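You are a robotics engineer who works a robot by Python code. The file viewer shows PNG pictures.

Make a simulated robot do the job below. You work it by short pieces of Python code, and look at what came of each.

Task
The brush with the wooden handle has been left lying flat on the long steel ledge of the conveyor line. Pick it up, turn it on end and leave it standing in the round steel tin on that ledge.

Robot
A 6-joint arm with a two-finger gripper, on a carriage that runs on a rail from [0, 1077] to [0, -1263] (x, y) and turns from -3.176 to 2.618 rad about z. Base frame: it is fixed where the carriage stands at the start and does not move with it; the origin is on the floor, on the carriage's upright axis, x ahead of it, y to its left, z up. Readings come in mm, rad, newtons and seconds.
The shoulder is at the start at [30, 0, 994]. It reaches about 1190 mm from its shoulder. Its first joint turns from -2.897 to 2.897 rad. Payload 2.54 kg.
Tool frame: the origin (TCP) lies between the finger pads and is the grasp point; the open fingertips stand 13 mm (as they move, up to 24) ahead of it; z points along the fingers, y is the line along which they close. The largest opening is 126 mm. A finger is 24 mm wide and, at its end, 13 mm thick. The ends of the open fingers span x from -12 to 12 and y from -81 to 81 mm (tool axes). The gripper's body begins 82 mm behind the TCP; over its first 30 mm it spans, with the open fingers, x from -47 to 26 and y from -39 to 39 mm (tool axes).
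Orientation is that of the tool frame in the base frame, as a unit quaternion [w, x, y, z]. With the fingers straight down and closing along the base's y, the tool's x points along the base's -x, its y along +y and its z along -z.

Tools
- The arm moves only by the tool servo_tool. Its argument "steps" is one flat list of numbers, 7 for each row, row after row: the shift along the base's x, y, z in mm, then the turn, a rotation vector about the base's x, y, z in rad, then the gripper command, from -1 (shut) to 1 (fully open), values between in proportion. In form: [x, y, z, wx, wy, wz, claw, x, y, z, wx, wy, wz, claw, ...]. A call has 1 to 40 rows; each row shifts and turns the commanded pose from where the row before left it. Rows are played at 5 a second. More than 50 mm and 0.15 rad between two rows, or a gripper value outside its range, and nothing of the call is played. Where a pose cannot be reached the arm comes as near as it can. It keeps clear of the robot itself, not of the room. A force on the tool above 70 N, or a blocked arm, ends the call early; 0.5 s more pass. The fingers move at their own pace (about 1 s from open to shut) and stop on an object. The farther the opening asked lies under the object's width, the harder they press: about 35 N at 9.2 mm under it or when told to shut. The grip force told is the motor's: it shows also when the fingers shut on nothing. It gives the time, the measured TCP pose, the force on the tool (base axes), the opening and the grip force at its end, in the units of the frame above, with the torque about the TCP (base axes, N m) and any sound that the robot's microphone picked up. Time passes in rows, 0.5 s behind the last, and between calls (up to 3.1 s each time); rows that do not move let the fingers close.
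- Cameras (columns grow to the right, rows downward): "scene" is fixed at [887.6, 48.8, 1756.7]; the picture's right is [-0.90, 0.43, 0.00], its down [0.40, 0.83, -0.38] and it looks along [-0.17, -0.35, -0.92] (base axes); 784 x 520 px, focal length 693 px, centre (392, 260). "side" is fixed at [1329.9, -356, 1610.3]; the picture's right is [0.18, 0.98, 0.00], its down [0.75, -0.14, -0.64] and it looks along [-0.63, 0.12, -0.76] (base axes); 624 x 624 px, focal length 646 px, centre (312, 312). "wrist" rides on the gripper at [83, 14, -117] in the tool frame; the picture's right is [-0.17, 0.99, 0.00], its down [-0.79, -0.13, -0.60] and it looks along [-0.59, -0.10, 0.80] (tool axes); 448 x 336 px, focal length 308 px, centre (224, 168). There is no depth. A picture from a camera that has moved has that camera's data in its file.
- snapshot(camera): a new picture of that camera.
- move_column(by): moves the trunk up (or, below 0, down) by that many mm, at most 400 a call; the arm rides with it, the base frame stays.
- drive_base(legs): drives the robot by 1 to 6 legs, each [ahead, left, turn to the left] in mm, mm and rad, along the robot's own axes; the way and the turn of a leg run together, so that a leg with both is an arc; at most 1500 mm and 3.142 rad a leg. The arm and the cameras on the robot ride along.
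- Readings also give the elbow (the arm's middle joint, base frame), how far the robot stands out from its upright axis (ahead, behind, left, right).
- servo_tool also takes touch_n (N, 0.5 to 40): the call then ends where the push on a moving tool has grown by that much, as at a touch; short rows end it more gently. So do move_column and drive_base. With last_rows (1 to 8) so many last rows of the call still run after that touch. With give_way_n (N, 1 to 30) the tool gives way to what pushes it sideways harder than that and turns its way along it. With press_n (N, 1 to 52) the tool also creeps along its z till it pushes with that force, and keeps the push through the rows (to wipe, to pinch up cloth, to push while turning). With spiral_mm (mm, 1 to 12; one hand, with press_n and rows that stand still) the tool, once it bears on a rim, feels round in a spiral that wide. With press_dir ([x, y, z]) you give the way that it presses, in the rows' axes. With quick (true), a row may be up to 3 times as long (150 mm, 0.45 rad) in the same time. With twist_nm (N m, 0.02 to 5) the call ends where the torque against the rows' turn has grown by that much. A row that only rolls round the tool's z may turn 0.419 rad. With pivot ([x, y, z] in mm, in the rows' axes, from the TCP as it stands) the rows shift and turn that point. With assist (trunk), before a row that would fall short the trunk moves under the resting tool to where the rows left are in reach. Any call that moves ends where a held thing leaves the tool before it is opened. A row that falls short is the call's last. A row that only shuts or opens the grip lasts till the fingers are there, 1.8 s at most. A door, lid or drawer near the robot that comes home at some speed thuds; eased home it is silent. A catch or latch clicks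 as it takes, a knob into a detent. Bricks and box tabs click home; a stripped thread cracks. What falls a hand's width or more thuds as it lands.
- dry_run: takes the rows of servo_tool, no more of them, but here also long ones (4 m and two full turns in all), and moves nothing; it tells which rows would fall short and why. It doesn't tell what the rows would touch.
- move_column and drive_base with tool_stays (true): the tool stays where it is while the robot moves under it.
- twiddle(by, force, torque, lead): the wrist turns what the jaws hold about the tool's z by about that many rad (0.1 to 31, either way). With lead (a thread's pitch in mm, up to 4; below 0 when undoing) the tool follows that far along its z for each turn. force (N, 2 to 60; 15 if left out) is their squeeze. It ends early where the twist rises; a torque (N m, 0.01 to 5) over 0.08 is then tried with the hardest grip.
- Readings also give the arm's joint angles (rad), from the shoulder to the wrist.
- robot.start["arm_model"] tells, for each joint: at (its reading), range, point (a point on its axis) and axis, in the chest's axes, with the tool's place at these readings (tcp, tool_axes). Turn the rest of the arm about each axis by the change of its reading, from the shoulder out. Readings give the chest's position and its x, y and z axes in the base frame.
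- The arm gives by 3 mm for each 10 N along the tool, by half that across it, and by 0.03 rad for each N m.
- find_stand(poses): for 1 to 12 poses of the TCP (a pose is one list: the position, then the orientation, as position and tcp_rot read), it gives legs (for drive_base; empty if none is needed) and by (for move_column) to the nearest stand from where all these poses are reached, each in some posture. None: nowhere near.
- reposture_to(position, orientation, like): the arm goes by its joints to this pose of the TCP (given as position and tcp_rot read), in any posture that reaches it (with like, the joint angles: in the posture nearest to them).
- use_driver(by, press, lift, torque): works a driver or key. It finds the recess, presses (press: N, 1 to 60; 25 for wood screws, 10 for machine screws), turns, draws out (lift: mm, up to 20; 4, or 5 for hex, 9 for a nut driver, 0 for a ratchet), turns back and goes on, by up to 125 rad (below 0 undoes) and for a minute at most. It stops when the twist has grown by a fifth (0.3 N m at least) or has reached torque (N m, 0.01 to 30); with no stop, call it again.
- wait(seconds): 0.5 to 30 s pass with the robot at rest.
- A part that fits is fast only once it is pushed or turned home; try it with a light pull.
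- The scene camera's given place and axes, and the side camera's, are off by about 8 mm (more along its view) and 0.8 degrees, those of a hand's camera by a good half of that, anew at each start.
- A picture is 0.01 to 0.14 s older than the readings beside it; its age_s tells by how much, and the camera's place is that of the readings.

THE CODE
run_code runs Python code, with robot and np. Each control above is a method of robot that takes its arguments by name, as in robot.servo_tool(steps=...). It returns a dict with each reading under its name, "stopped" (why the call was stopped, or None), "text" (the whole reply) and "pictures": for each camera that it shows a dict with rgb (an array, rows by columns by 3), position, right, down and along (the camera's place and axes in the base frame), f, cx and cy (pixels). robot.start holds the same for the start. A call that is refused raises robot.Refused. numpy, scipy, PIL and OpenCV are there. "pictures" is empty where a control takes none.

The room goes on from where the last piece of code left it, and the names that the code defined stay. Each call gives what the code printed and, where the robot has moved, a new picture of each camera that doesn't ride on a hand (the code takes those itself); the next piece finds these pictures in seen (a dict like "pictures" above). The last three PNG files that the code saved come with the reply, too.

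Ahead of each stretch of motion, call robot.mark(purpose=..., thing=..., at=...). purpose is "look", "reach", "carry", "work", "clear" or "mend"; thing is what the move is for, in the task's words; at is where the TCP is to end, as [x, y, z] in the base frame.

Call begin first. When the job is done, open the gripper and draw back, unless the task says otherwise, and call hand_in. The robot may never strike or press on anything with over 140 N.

Request:
begin()

```text
The code runs in /workdir/runs/start0.
t: 0.0
position: [563.5, 23.8, 1162.9]
tcp_rot: [0.0, 0.0, 1.0, 0.0]
wrist_force: [1.3, -0.4, -0.8]
ft_torque: [0.0, -0.02, -0.01]
opening: 124.9
grasp_force: 0.0
joint angles: [-0.045, 0.052, 0.0, 1.672, 0.0, 1.571, 0.045]
elbow: [52.3, 1.3, 1439.1]
trunk travel left (down, up): [-214.0, 276.0]
robot x, y, heading: [0.6, -0.9, 0.001]
stands out: [611.0, 238.0, 1307.0, 1493.0]
chest position: [0.0, 0.4, 993.0]
chest axes: [[1.0, 0.0, 0.0], [0.0, 1.0, 0.0], [0.0, 0.0, 1.0]]
at 0 s; pictures: scene, side
```

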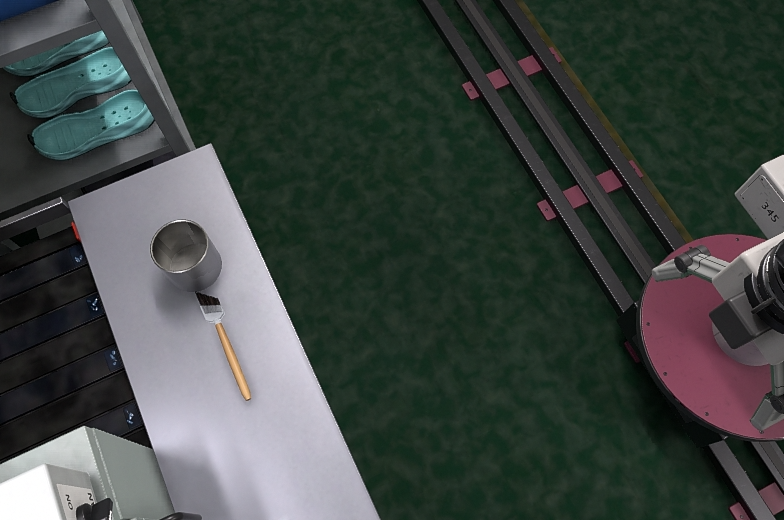

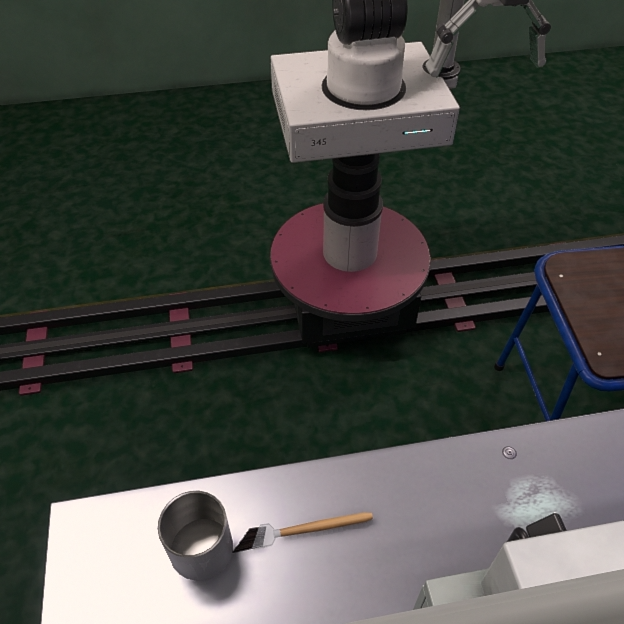

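```python
from PIL import Image
import json
print(robot.start.keys())
print(robot.start['arm_model'])
P=robot.start['pictures']
for k,v in P.items():
    print(k,{a:b for a,b in v.items() if a!='rgb'})
def crop(pic,box,s,name):
    im=Image.fromarray(np.asarray(pic['rgb']).astype(np.uint8)).crop(box)
    im=im.resize((int(im.width*s),int(im.height*s)),Image.BICUBIC); im.save(name)
crop(P['scene'],(130,200,290,420),5,'a.png')
crop(P['side'],(140,470,400,600),5,'b.png')
w=robot.snapshot(camera='wrist')
print(w['text'])
crop(w['pictures']['wrist'],(0,0,448,336),2,'c.png')
```

```text
dict_keys(['stopped', 'text', 't', 'position', 'tcp_rot', 'wrist_force', 'ft_torque', 'opening', 'grasp_force', 'joint angles', 'elbow', 'trunk travel left (down, up)', 'robot x, y, heading', 'stands out', 'chest position', 'chest axes', 'pictures', 'arm_model'])
{'at': [-0.04468, 0.05236, 0.0, 1.67133, 0.0, 1.5708, 0.04468], 'range': [[-2.86234, 2.86234], [-0.90757, 1.46608], [0.0, 0.0], [0.48869, 2.9147], [-2.86234, 2.86234], [-2.00713, 2.00713], [-3.00197, 3.00197]], 'point': [[30.0, 0.0, -178.0], [30.0, 0.0, 0.0], [37.0, 0.3, 134.0], [53.4, 1.0, 446.6], [463.7, 19.4, 405.2], [563.6, 23.9, 405.2], [563.6, 23.9, 340.2]], 'axis': [[0.0, 0.0, -1.0], [0.0, 0.0, 0.0], [0.0, 0.0, 0.0], [0.0, 0.0, 0.0], [0.999, 0.0447, 0.0], [-0.0447, 0.999, -0.0001], [0.0, -0.0001, -1.0]], 'slides': [False, False, False, False, False, False, False], 'tcp': [563.6, 23.9, 169.5], 'tool_axes': [[-1.0, 0.0, 0.0], [0.0, 1.0, -0.0001], [0.0, -0.0001, -1.0]]}
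scene {'position': array([ 887.6,   48.8, 1756.7]), 'right': array([-0.9009,  0.434 ,  0.    ]), 'down': array([ 0.4007,  0.8318, -0.3841]), 'along': array([-0.1667, -0.346 , -0.9233]), 'f': 693.2, 'cx': 392.0, 'cy': 260.0, 'age_s': 0.114}
wrist {'position': array([ 480.2,   36.8, 1280.9]), 'right': array([1.651e-01, 9.863e-01, 7.000e-04]), 'down': array([ 0.7907, -0.1327,  0.5977]), 'along': array([ 0.5897, -0.098 , -0.8017]), 'f': 308.5, 'cx': 224.0, 'cy': 168.0, 'age_s': 0.105}
side {'position': array([1329.9, -356. , 1610.3]), 'right': array([0.1796, 0.9837, 0.    ]), 'down': array([ 0.7524, -0.1373, -0.6442]), 'along': array([-0.6337,  0.1157, -0.7649]), 'f': 646.2, 'cx': 312.0, 'cy': 312.0, 'age_s': 0.123}
taken
at 0 s; pictures: a.png, b.png, c.png
```

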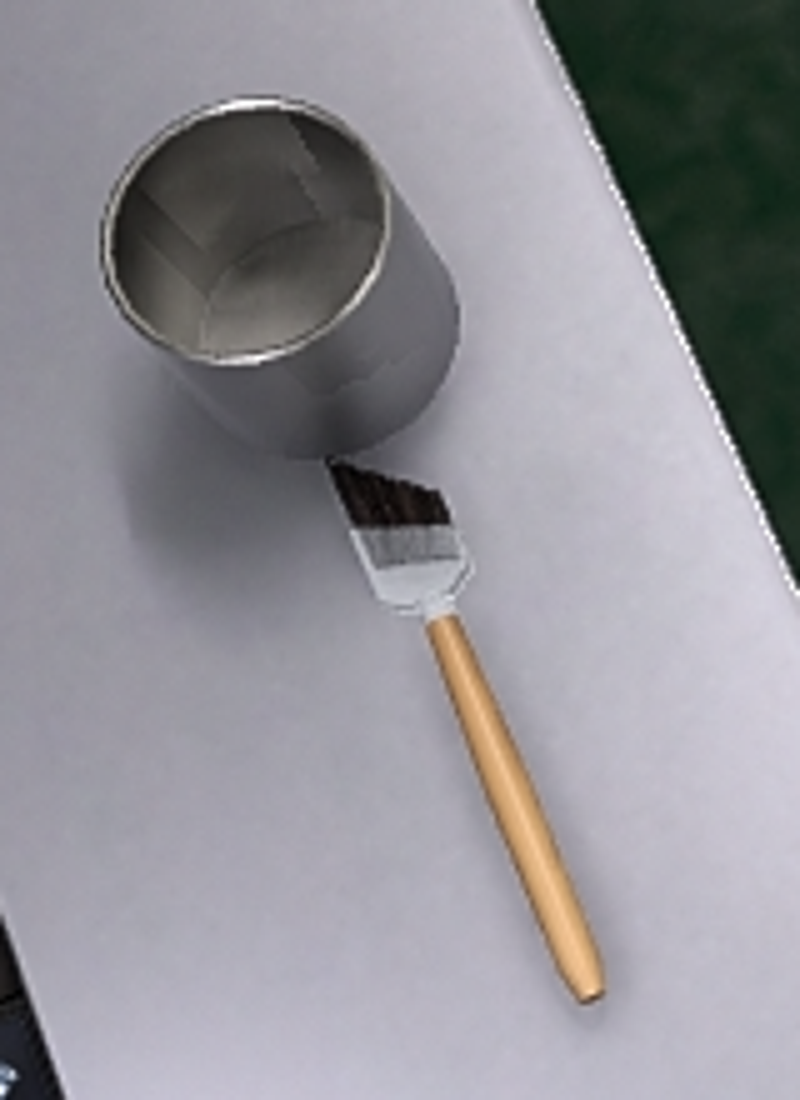

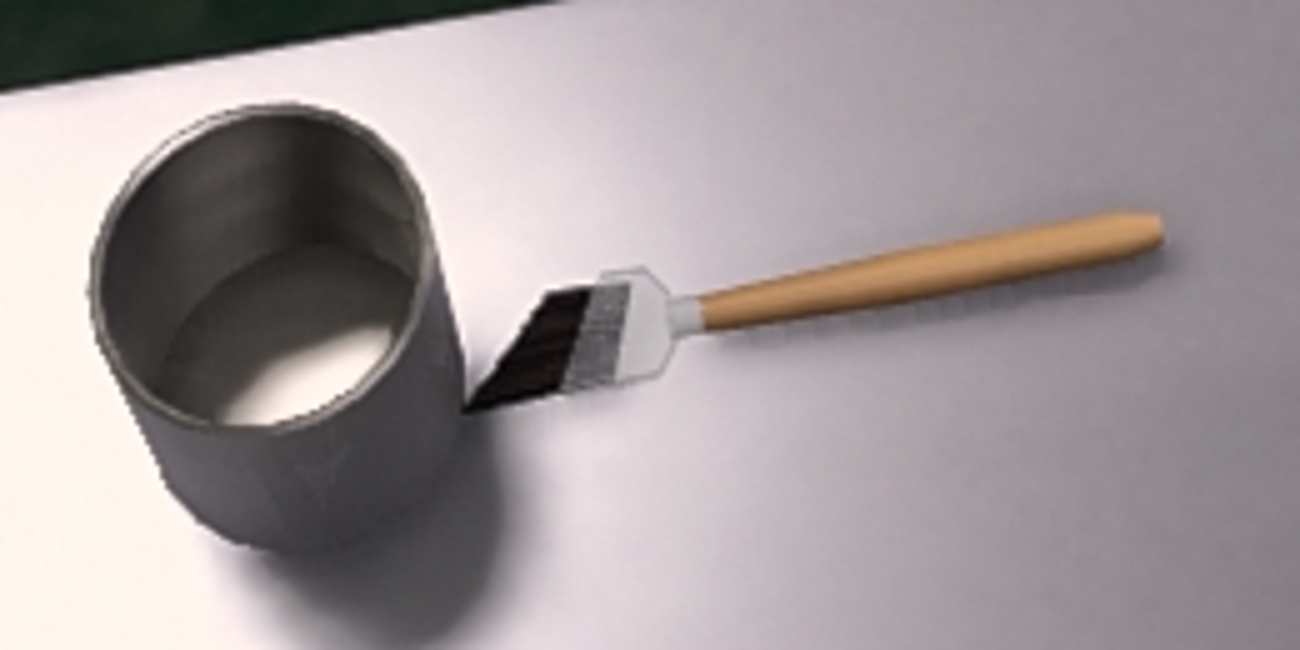

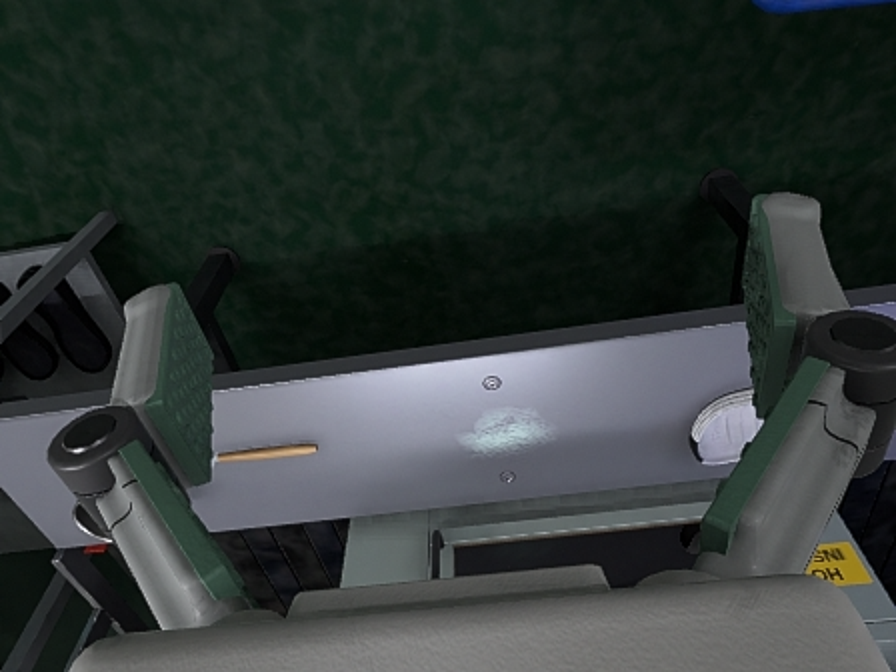

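```python
def ray(c,uv):
    d=np.array(c['along'])+np.array(c['right'])*(uv[0]-c['cx'])/c['f']+np.array(c['down'])*(uv[1]-c['cy'])/c['f']
    return np.array(c['position']),d/np.linalg.norm(d)
def tri(*obs):
    A=np.zeros((3,3));b=np.zeros(3);R=[]
    for c,uv in obs:
        o,d=ray(c,uv);M=np.eye(3)-np.outer(d,d);A+=M;b+=M@o;R.append((o,M))
    p=np.linalg.solve(A,b)
    return p.round(1),[round(float(np.linalg.norm(M@(p-o))),1) for o,M in R]
def onz(c,uv,z):
    o,d=ray(c,uv);return (o+d*(z-o[2])/d[2]).round(1)
def proj(c,p):
    q=np.asarray(p,float)-np.array(c['position']);z=q@np.array(c['along'])
    return np.stack([c['cx']+c['f']*(q@np.array(c['right']))/z,c['cy']+c['f']*(q@np.array(c['down']))/z],-1)
S,D,W0=P['scene'],P['side'],w['pictures']['wrist']
sa=lambda x,y:(130+x/5,200+y/5)
sb=lambda x,y:(140+x/5,470+y/5)
print('end',tri((S,sa(590,997)),(D,sb(1165,230))), tri((S,sa(590,997)),(D,sb(1165,230)),(W0,(158.5,224.5))))
print('neck',tri((S,sa(443,620)),(D,sb(703,314))))
print('tip',tri((S,sa(328,458)),(D,sb(465,411))))
print('tip2',tri((S,sa(441,490)),(D,sb(548,292))))
print('corner',tri((S,(211,144)),(D,(51,504))))
print('rim c',tri((S,sa(246,230)),(D,sb(261,268))))
crop(S,(0,100,400,520),2.5,'a.png');crop(D,(0,380,624,624),2.2,'b.png')
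```

```text
end (array([ 992.2, -214.9,  758.6]), [5.9, 5.9]) (array([ 994.8, -212.5,  767.4]), [8.6, 4.7, 5.0])
neck (array([ 990.9, -341.8,  753.9]), [5.5, 5.5])
tip (array([1004.7, -407.4,  751.3]), [5.1, 5.1])
tip2 (array([ 977. , -382. ,  752.3]), [5.2, 5.2])
corner (array([ 891.3, -650.4,  747.2]), [3.9, 3.9])
rim c (array([ 992.3, -447.8,  833.5]), [3.8, 3.8])
at 0 s; pictures: a.png, b.png
```

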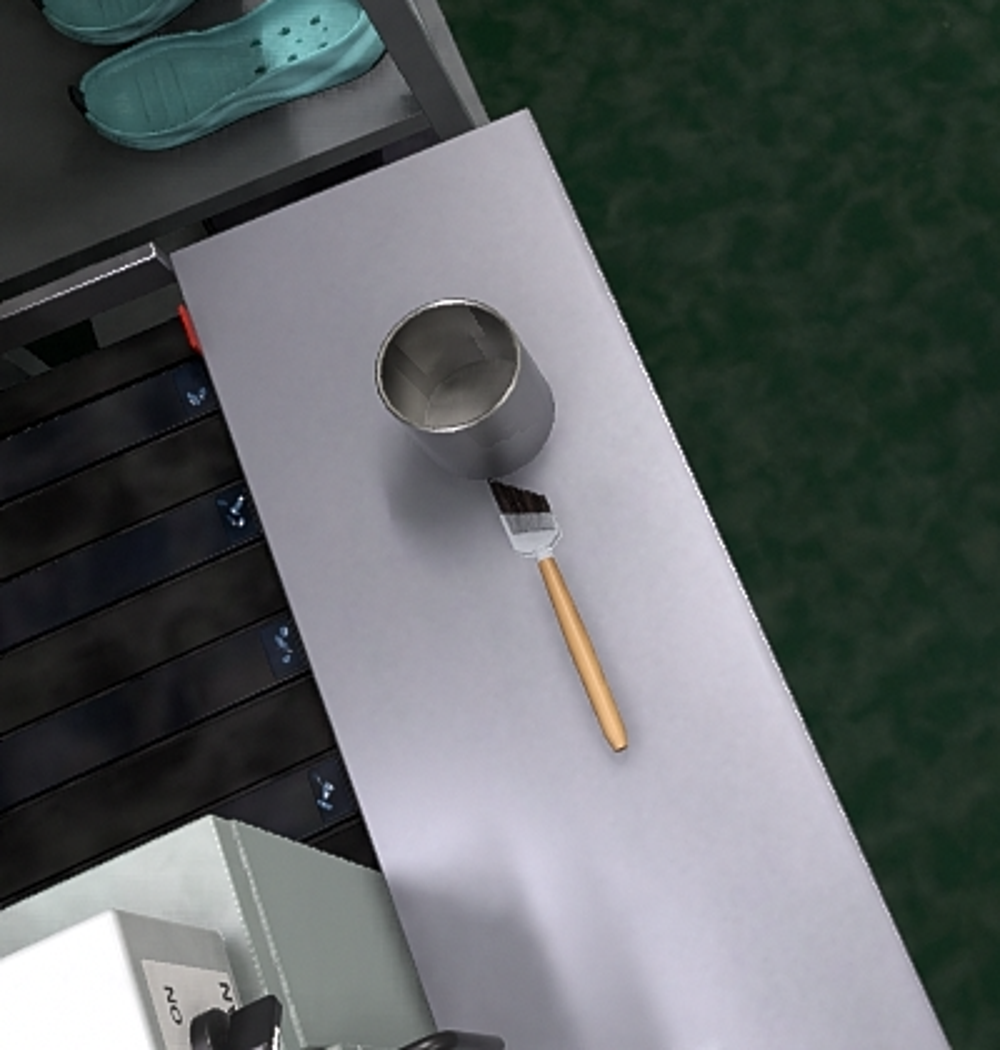

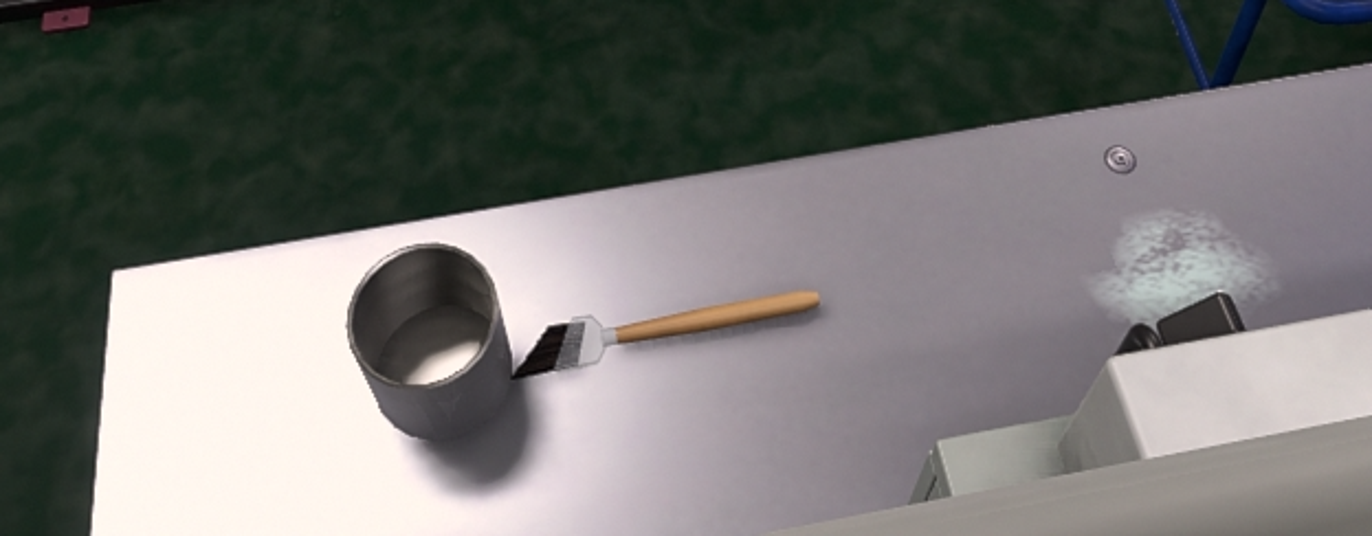

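```python
crop(S,(140,210,240,310),10,'a.png');crop(D,(150,485,250,585),10,'b.png')
for nm,c,uv in [('ledge far corner',S,(68,201.5)),('ledge far edge',S,(174,515)),('near',S,(378,518)),('near',D,(620,410)),('corner',S,(211,144)),('corner',D,(51,503))]:
    print(nm,onz(c,uv,748))
print('housing corner',tri((S,(86,426)),(D,(426,580))))
print('box corner',tri((S,(45.5,464)),(D,(505,542.5))))
print('rivet',tri((W0,(245.7,191.5)),(D,(509.3,452.3))))
crop(S,(0,400,240,520),5,'c.png')
```

```text
ledge far corner [1137.3 -652.1  748. ]
ledge far edge [1137.8 -118.4  748. ]
near [888.2   6.1 748. ]
near [896.1 207.5 748. ]
corner [ 889.3 -654.   748. ]
corner [ 893.2 -646.8  748. ]
housing corner (array([1145.6, -213. ,  963.2]), [3.6, 3.6])
box corner (array([1157.3, -161. , 1066.1]), [3.1, 3.1])
rivet (array([938.2,   9.2, 756.9]), [0.9, 0.9])
at 0 s; pictures: a.png, b.png, c.png
```

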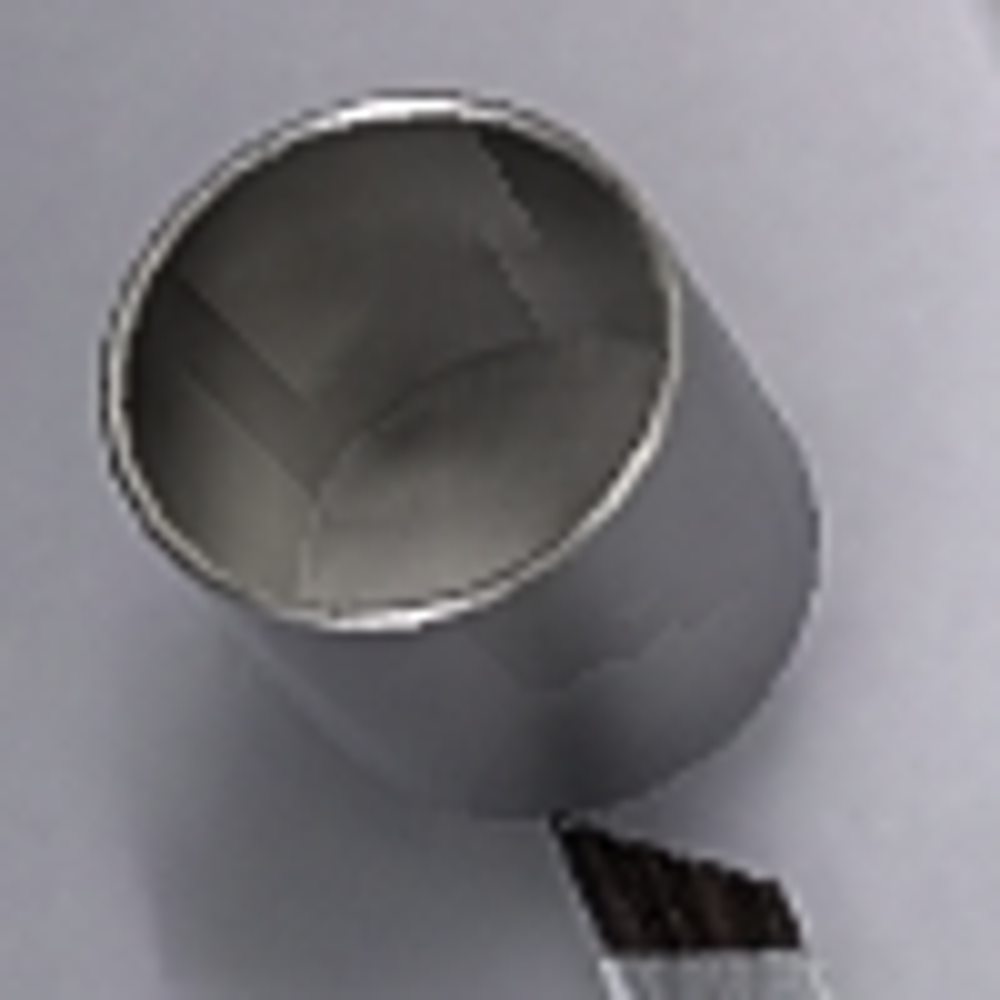

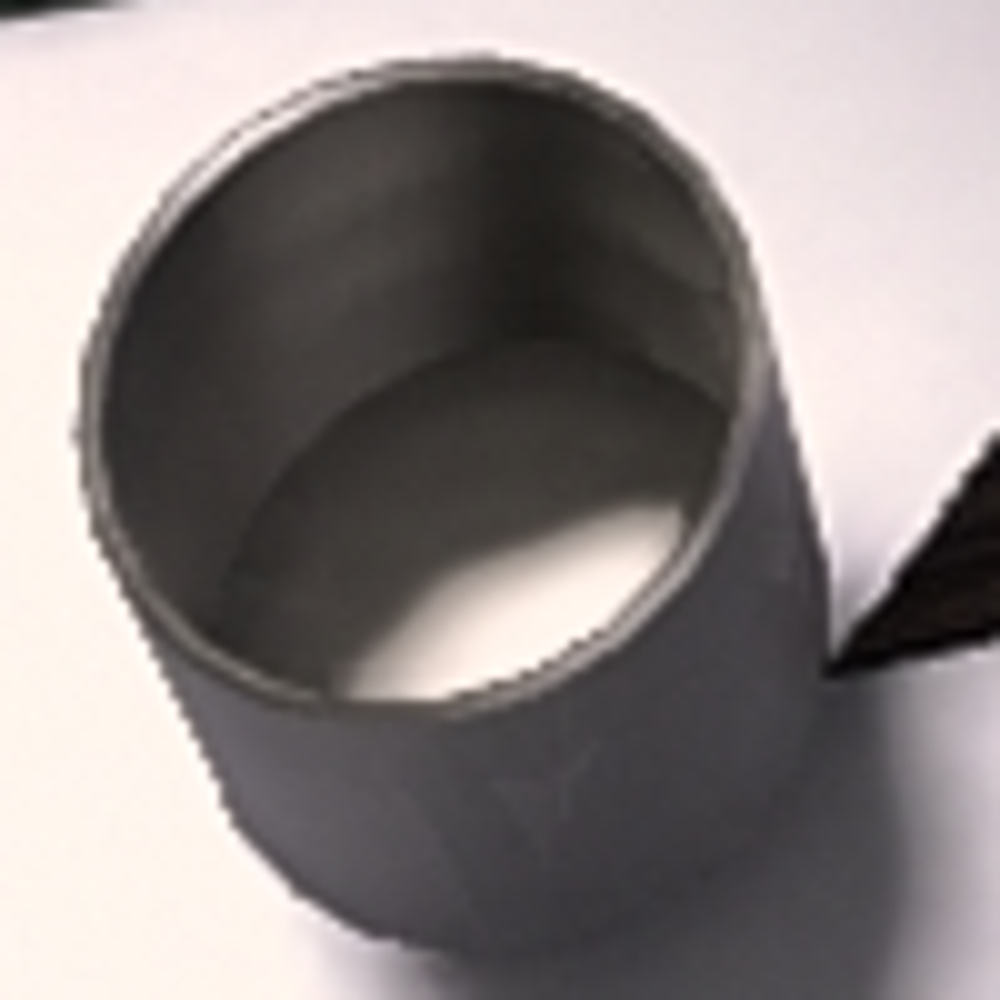

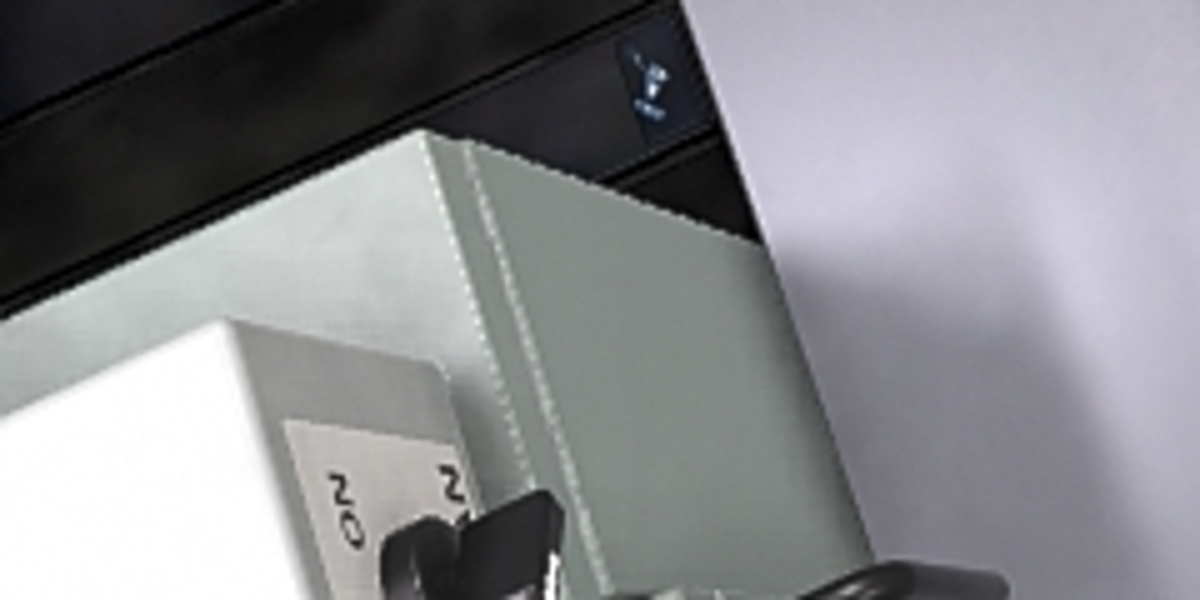

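```python
from scipy.optimize import least_squares
from scipy.spatial.transform import Rotation as Rot
rimS=np.array([(100,400),(130,290),(200,190),(300,118),(420,92),(540,113),(630,180),(685,300),(665,420),(600,525),(490,600),(370,632),(250,610),(150,525)])/10+(140,210)
baseS=np.array([(822,540),(800,635),(740,725),(650,790),(520,820),(400,795)])/10+(140,210)
rimD=np.array([(78,430),(110,290),(200,165),(330,78),(470,53),(600,80),(700,165),(757,310),(740,460),(670,595),(550,685),(390,722),(240,692),(130,590)])/10+(150,485)
baseD=np.array([(232,825),(300,897),(400,945),(500,955),(650,915),(760,820),(825,690)])/10+(150,485)
def fit(c,rim,base,z0):
    def f(p):
        r=[np.linalg.norm(onzf(c,u,z0+p[3])[:2]-p[:2])-p[2] for u in rim]+[np.linalg.norm(onzf(c,u,z0)[:2]-p[:2])-p[2] for u in base]
        return r
    s=least_squares(f,[990,-450,42,90]);return s.x.round(1),np.round(s.fun,1)
def onzf(c,uv,z):
    o,d=ray(c,uv);return (o+d*(z-o[2])/d[2])
print(fit(S,rimS,baseS,750));print(fit(D,rimD,baseD,750))
for nm,a,b in [('end',sa(590,997),sb(1165,230)),('neck',sa(443,620),sb(703,314)),('tip',sa(328,458),sb(465,411)),('tip2',sa(441,490),sb(548,292))]:
    print(nm,onz(S,a,756),onz(D,b,756))
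print('handle width',onz(D,sb(1000,230),757),onz(D,sb(1008,282),757), onz(D,sb(720,292),757),onz(D,sb(725,330),757))
crop(D,(225,500,385,565),8,'a.png')
```

```text
(array([ 989.5, -452.3,   42.3,   82.4]), array([ 0.5, -0.7, -0.6,  0.4,  0.4,  0.3, -0.3, -0.3, -0.9, -0.3, -0.1,
        0.9,  0.7, -0.4,  0.8,  0.2, -0. , -0.1, -0.4, -0.3]))
(array([ 995.3, -444.2,   41.9,   86.6]), array([ 0.1, -0.2, -0.4,  0.3,  0.3,  0.5, -0.3, -0.8, -0.8,  0.5,  0.5,
        0.1,  0.2, -0.4,  0.5, -0.1, -0.4, -0.5,  0.2,  0.3,  0.4]))
end [ 988.6 -220.1  756. ] [ 995.3 -210.2  756. ]
neck [ 987.4 -345.5  756. ] [ 995.7 -337.8  756. ]
tip [1001.2 -409.7  756. ] [1010.1 -403.3  756. ]
tip2 [ 973.6 -384.8  756. ] [ 982.2 -378.   756. ]
handle width [ 987.6 -254.7  757. ] [1002.2 -255.5  757. ] [ 991.  -332.4  757. ] [1001.4 -332.7  757. ]
at 0 s; pictures: a.png
```

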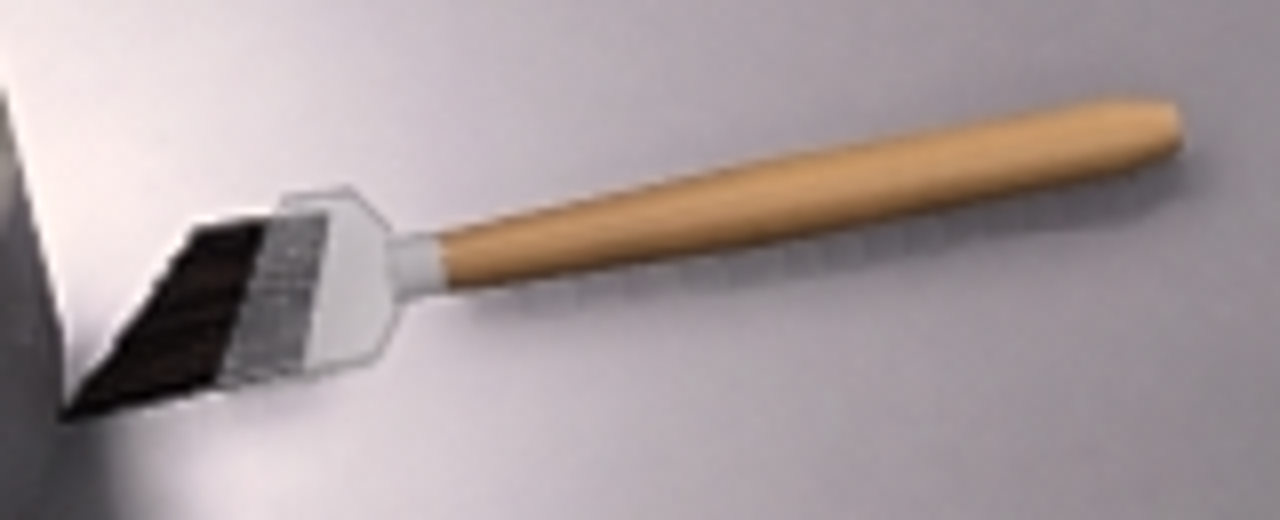

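```python
def quat(R):
    q=Rot.from_matrix(R).as_quat();return [float(q[3]),float(q[0]),float(q[1]),float(q[2])]
def mat(q): return Rot.from_quat([q[1],q[2],q[3],q[0]]).as_matrix()
def Rgrasp(r,a=0,psi=0):
    R0=np.array([[0,1,0],[1,0,0],[0,0,-1.]]).T
    return (Rot.from_euler('z',psi,degrees=True)*Rot.from_euler('y',-r,degrees=True)*Rot.from_euler('x',-a,degrees=True)).as_matrix()@R0
def Rplace(phi,lean):
    z=np.array([np.cos(np.radians(phi)),np.sin(np.radians(phi)),0]);x=np.array([0,0,1.]);y=np.cross(z,x)
    return np.array([x,y,z]).T@Rot.from_euler('z',-lean,degrees=True).as_matrix()
print(Rgrasp(7).round(2));print(Rplace(45,19).round(2))
for r in (0,4,5,6,7,9,12):
    o=robot.find_stand(poses=[[990,-265,775]+quat(Rgrasp(r)),[975,-430,890]+quat(Rplace(45,19)),[985,-440,1000]+quat(Rplace(45,5))])
    print(r,o['text'])
```

```text
[[ 0.    0.99  0.12]
 [ 1.    0.    0.  ]
 [ 0.    0.12 -0.99]]
[[-0.23  0.67  0.71]
 [ 0.23 -0.67  0.71]
 [ 0.95  0.33  0.  ]]
0 legs: None
by: None
4 legs: None
by: None
5 legs: None
by: None
6 legs: None
by: None
7 legs: None
by: None
9 legs: None
by: None
12 legs: None
by: None
at 0 s; pictures: scene, side
```

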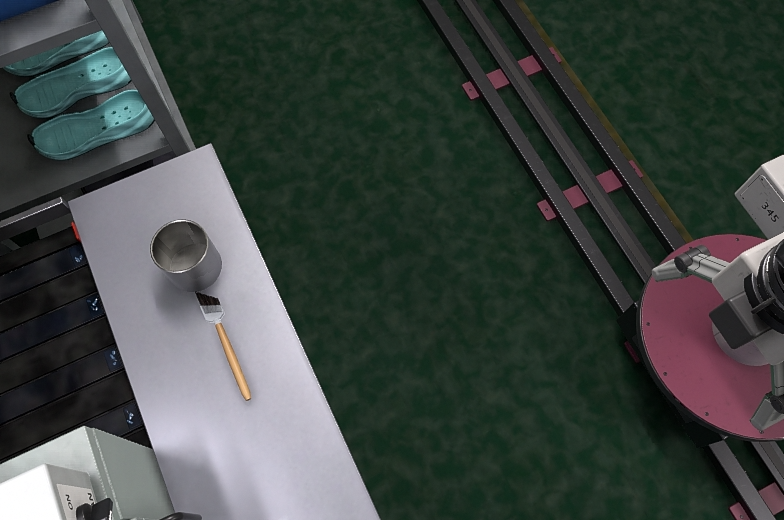

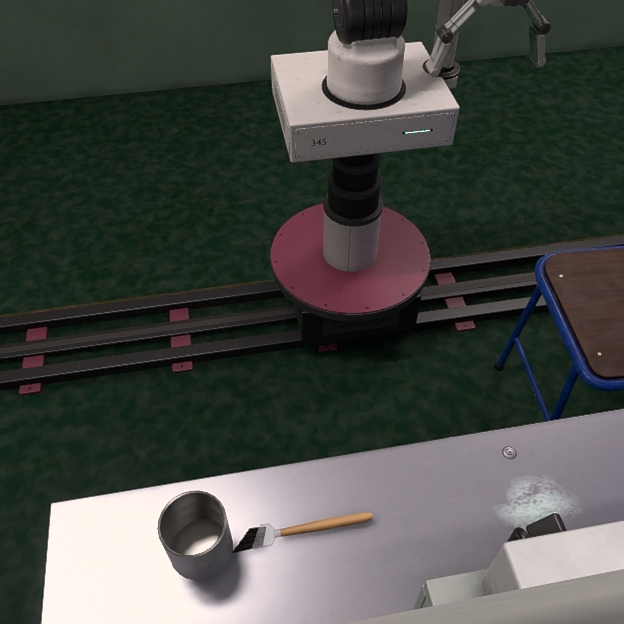

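```python
p0=np.array(robot.start['position']);R0=mat(robot.start['tcp_rot'])
def row(pa,Ra,pb,Rb,g): return list(map(float,np.array(pb)-np.array(pa)))+list(map(float,Rot.from_matrix(Rb@Ra.T).as_rotvec()))+[g]
for r in (4,7,10,13,16,20,25,30):
    o=robot.find_stand(poses=[[990,-265,775]+quat(Rgrasp(r))])
    print(r,o['text'].replace('\n',' '))
    o=robot.dry_run(steps=row(p0,R0,[990,0,775],Rgrasp(r),0))
    print('   ',o['text'].replace('\n',' | '))
for phi in (0,20,45,70):
    print(phi,robot.find_stand(poses=[[975,-430,890]+quat(Rplace(phi,19))])['text'].replace('\n',' '))
```

```text
4 legs: None by: None
    every row is in reach
7 legs: None by: None
    every row is in reach
10 legs: None by: None
    every row is in reach
13 legs: [[0.1, -224.7, 0.0]] by: 0.0
    every row is in reach
16 legs: [[0.0, -149.7, 0.0]] by: 0.0
    every row is in reach
20 legs: [[0.0, -149.7, 0.0]] by: 0.0
    every row is in reach
25 legs: [[0.0, -149.7, 0.0]] by: 0.0
    every row is in reach
30 legs: [[0.0, -149.7, 0.0]] by: 0.0
    every row is in reach
0 legs: [[0.0, -150.1, 0.0]] by: 0.0
20 legs: [[0.1, -299.7, 0.0]] by: 0.0
45 legs: [[0.1, -450.1, 0.0]] by: 0.0
70 legs: [[0.2, -524.7, 0.0]] by: 0.0
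at 0 s; pictures: scene, side
```

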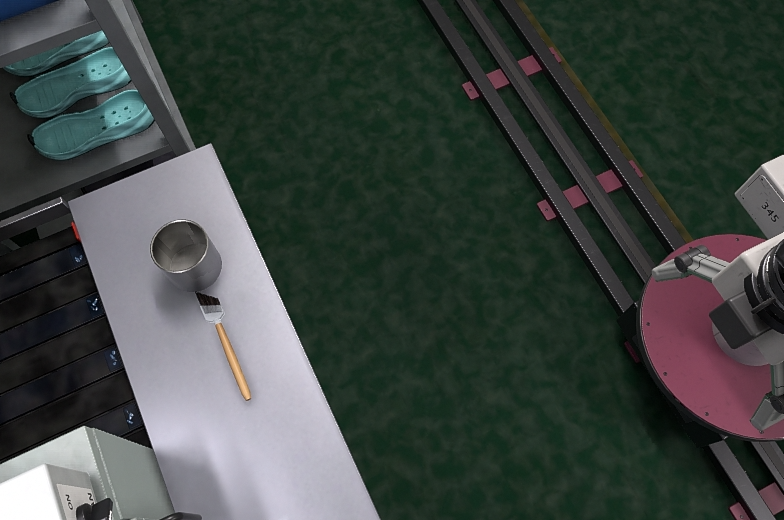

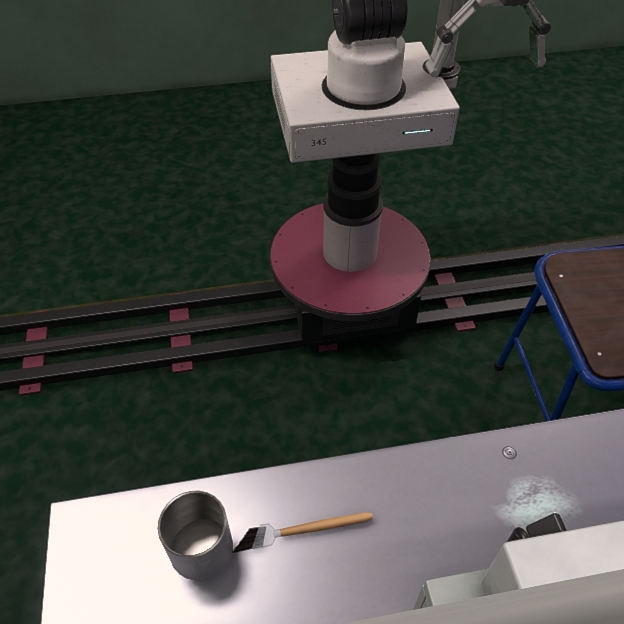

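```python
def dry(p,R,wps):
    st=[]
    for q,Q in wps:
        st+=row(p,R,q,Q,0);p,R=q,Q
    return robot.dry_run(steps=st)['text'].replace('\n',' | ')
for x,r in ((990,0),(990,2),(1000,4),(1000,6),(1000,7),(1005,7),(1010,7)):
    print(x,r,dry(p0,R0,[([x,0,775],Rgrasp(r))]))
o=np.array([0,265,0])
for phi in (0,20,30,45,60):
    print(phi,dry(p0,R0,[(o+[975,-265,880],Rgrasp(7)),(o+[990,-265,775],Rgrasp(7)),(o+[980,-255,860],Rgrasp(7)),(o+[960,-330,1010],Rplace(phi,5)),(o+[985,-440,1000],Rplace(phi,5)),(o+[975,-420,890],Rplace(phi,19))]))
```

```text
990 0 every row is in reach
990 2 every row is in reach
1000 4 every row is in reach
1000 6 every row is in reach
1000 7 every row is in reach
1005 7 every row is in reach
1010 7 every row is in reach
0 every row is in reach
20 every row is in reach
30 every row is in reach
45 every row is in reach
60 every row is in reach
at 0 s; pictures: scene, side
```

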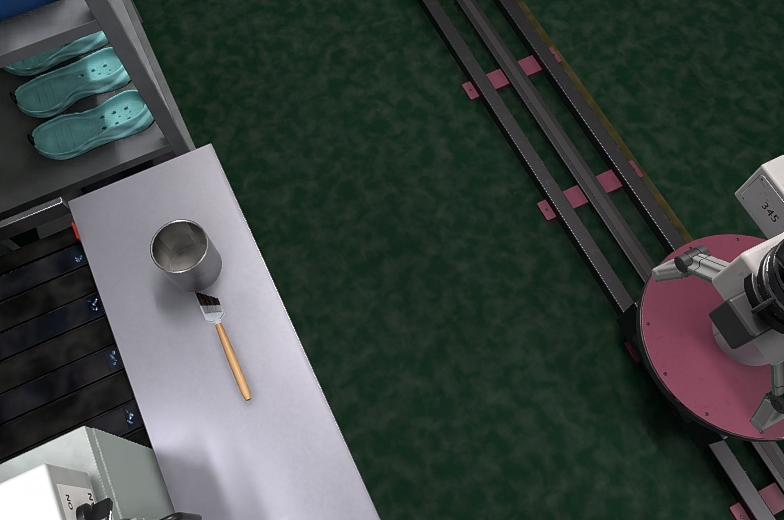

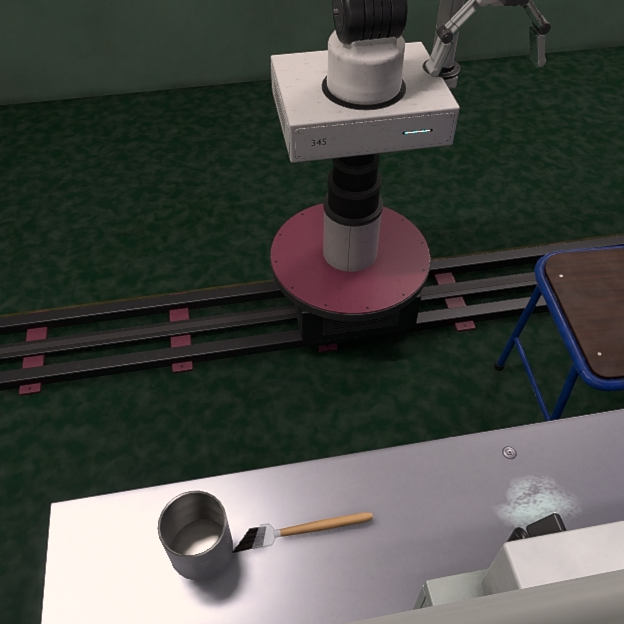

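```python
for x,r in ((995,0),(1000,0),(1010,0),(1030,0),(1060,0),(1010,4),(1020,4),(1030,4)):
    print(x,r,dry(p0,R0,[([x,0,775],Rgrasp(r))]))
```

```text
995 0 would fall short: row 1 (row 1: joint 2 at its end (1 is at the shoulder); short by 10.0 mm and 0.017 rad; no clear posture reaches the last pose from here; it does with the tool turned by [0.367, -0.367, 0.0] rad about the base axes; with assist the robot looks for a place from which the rows are in reach)
1000 0 would fall short: row 1 (row 1: joint 2 at its end (1 is at the shoulder); short by 16.0 mm and 0.035 rad; no clear posture reaches the last pose from here; it does with the tool turned by [0.367, -0.367, 0.0] rad about the base axes; with assist the robot looks for a place from which the rows are in reach)
1010 0 would fall short: row 1 (row 1: joint 2 at its end (1 is at the shoulder); short by 29.0 mm and 0.07 rad; no clear posture reaches the last pose from here; it does with the tool turned by [0.0, -0.524, 0.0] rad about the base axes; with assist the robot looks for a place from which the rows are in reach)
1030 0 would fall short: row 1 (row 1: joint 2 at its end (1 is at the shoulder); short by 54.0 mm and 0.14 rad; no clear posture reaches the last pose from here; it does with the tool turned by [0.0, -0.524, 0.0] rad about the base axes; with assist the robot looks for a place from which the rows are in reach)
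1060 0 would fall short: row 1 (row 1: joint 2 at its end (1 is at the shoulder); short by 92.0 mm and 0.227 rad; no clear posture reaches the last pose from here; with assist the robot looks for a place from which the rows are in reach)
1010 4 would fall short: row 1 (row 1: joint 2 at its end (1 is at the shoulder); short by 8.0 mm and 0.017 rad; no clear posture reaches the last pose from here; it does with the tool turned by [0.367, -0.367, 0.017] rad about the base axes; with assist the robot looks for a place from which the rows are in reach)
1020 4 would fall short: row 1 (row 1: joint 2 at its end (1 is at the shoulder); short by 21.0 mm and 0.052 rad; no clear posture reaches the last pose from here; it does with the tool turned by [0.0, -0.524, 0.0] rad about the base axes; with assist the robot looks for a place from which the rows are in reach)
1030 4 would fall short: row 1 (row 1: joint 2 at its end (1 is at the shoulder); short by 34.0 mm and 0.087 rad; no clear posture reaches the last pose from here; it does with the tool turned by [0.0, -0.524, 0.0] rad about the base axes; with assist the robot looks for a place from which the rows are in reach)
at 0 s; pictures: scene, side
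```

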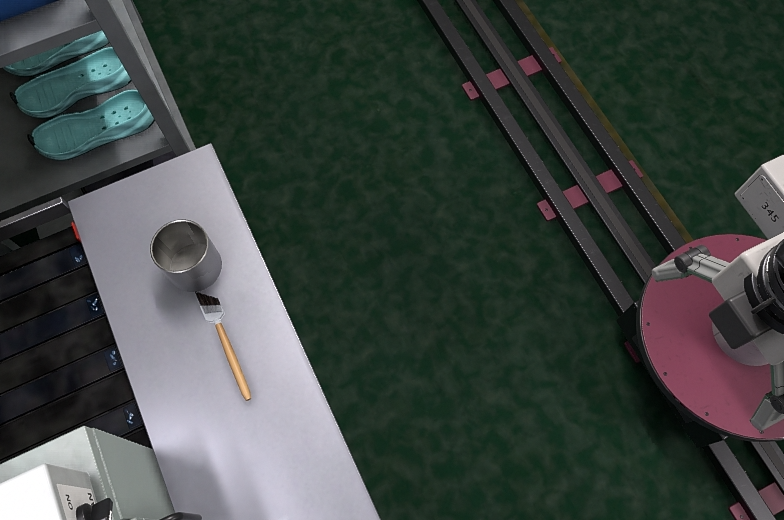

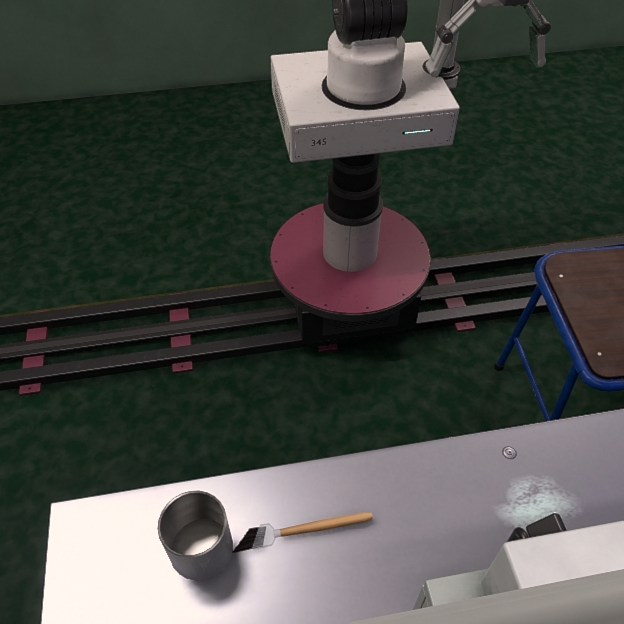

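```python
robot.mark(purpose='reach',thing='the brush with the wooden handle',at=[563,-251,1163])
r1=robot.drive_base(legs=[[0,-275,0]])
print(r1['text'])
W1=robot.snapshot(camera='wrist')['pictures']['wrist']
crop(W1,(0,0,448,336),2.5,'a.png')
```

```text
t: 2.1
position: [564.6, -248.3, 1163.1]
tcp_rot: [0.0, -0.002, 1.0, 0.0]
wrist_force: [0.1, -0.1, -0.1]
ft_torque: [0.02, 0.01, 0.0]
opening: 124.9
grasp_force: 0.0
joint angles: [-0.045, 0.052, 0.0, 1.672, 0.0, 1.571, 0.045]
elbow: [54.1, -272.6, 1438.8]
trunk travel left (down, up): [-214.0, 276.0]
robot x, y, heading: [-0.9, -274.6, -0.004]
stands out: [611.0, 238.0, 1583.0, 1218.0]
chest position: [0.0, -273.9, 993.3]
chest axes: [[1.0, 0.0043, 0.0], [-0.0043, 1.0, 0.0002], [0.0, -0.0002, 1.0]]
at 2 s; pictures: scene, side, a.png
```

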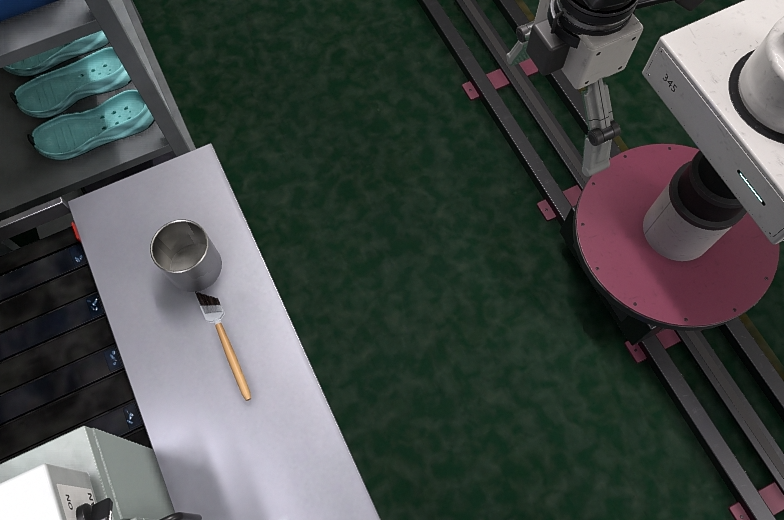

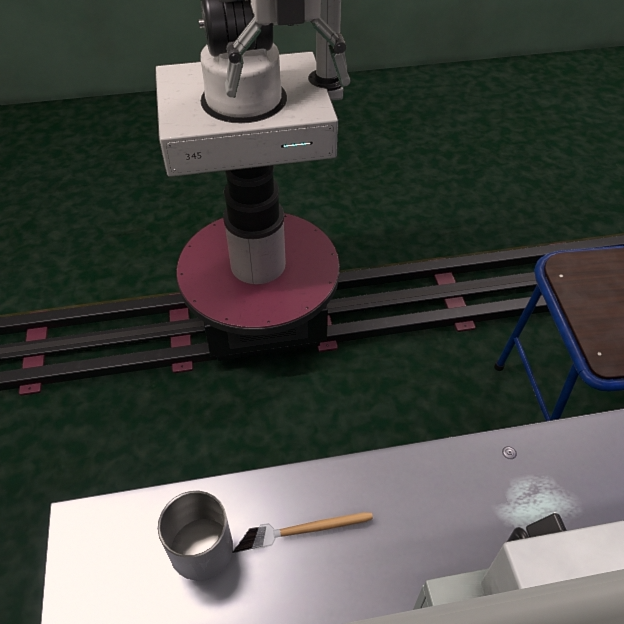

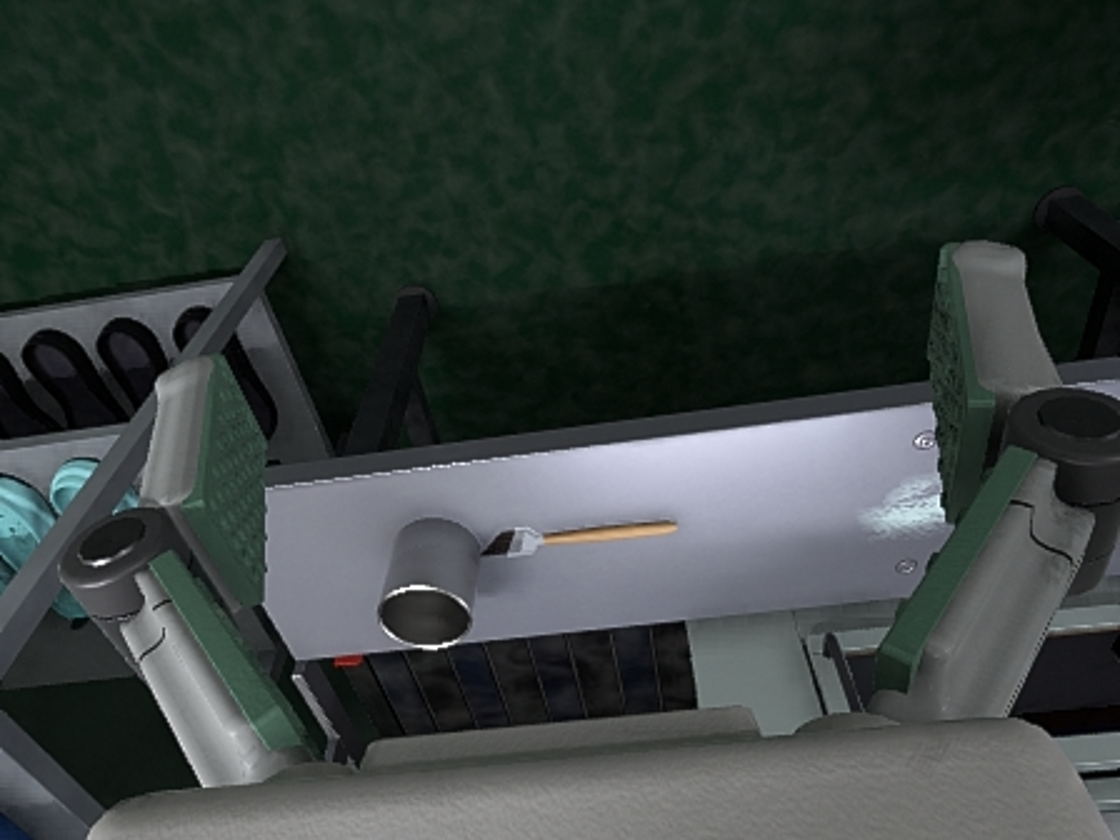

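```python
crop(W1,(145,195,285,265),9,'a.png')
crop(W0,(100,205,170,245),9,'b.png')
print({a:b for a,b in W1.items() if a!='rgb'})
print('rivet',tri((W0,(245.7,191.5)),(W1,(924/2.5,440/2.5))))
print('rivet2',tri((W0,(253.7,238.5)),(W1,(905/2.5,566/2.5))))
print('end',tri((W0,(158.5,224.5)),(W1,(677/2.5,526/2.5))), tri((S,sa(590,997)),(D,sb(1165,230)),(W1,(677/2.5,526/2.5))))
print('neck',tri((S,sa(443,620)),(D,sb(703,314)),(W1,(544/2.5,539.5/2.5))))
print('tip',tri((S,sa(328,458)),(D,sb(465,411)),(W1,(481/2.5,555/2.5))))
print('tip2',tri((S,sa(441,490)),(D,sb(548,292)),(W1,(500/2.5,533/2.5))))
```

```text
{'position': array([ 481.9, -234.6, 1279.9]), 'right': array([1.617e-01, 9.869e-01, 8.000e-04]), 'down': array([ 0.7907, -0.13  ,  0.5982]), 'along': array([ 0.5905, -0.0962, -0.8014]), 'f': 308.5, 'cx': 224.0, 'cy': 168.0, 'age_s': 0.112}
rivet (array([940.5,   9.9, 755.3]), [0.3, 0.3])
rivet2 (array([1102.7,   10.4,  754.4]), [0.0, 0.0])
end (array([ 998.5, -209.2,  767.2]), [0.4, 0.4]) (array([ 994. , -212.7,  768.2]), [7.8, 5.7, 3.9])
neck (array([ 993.6, -337.7,  765.6]), [8.1, 5.5, 4.7])
tip (array([1007.3, -402.2,  763. ]), [8.0, 5.2, 5.2])
tip2 (array([ 979.9, -377.3,  764.2]), [8.0, 5.3, 4.9])
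at 2 s; pictures: a.png, b.png
```

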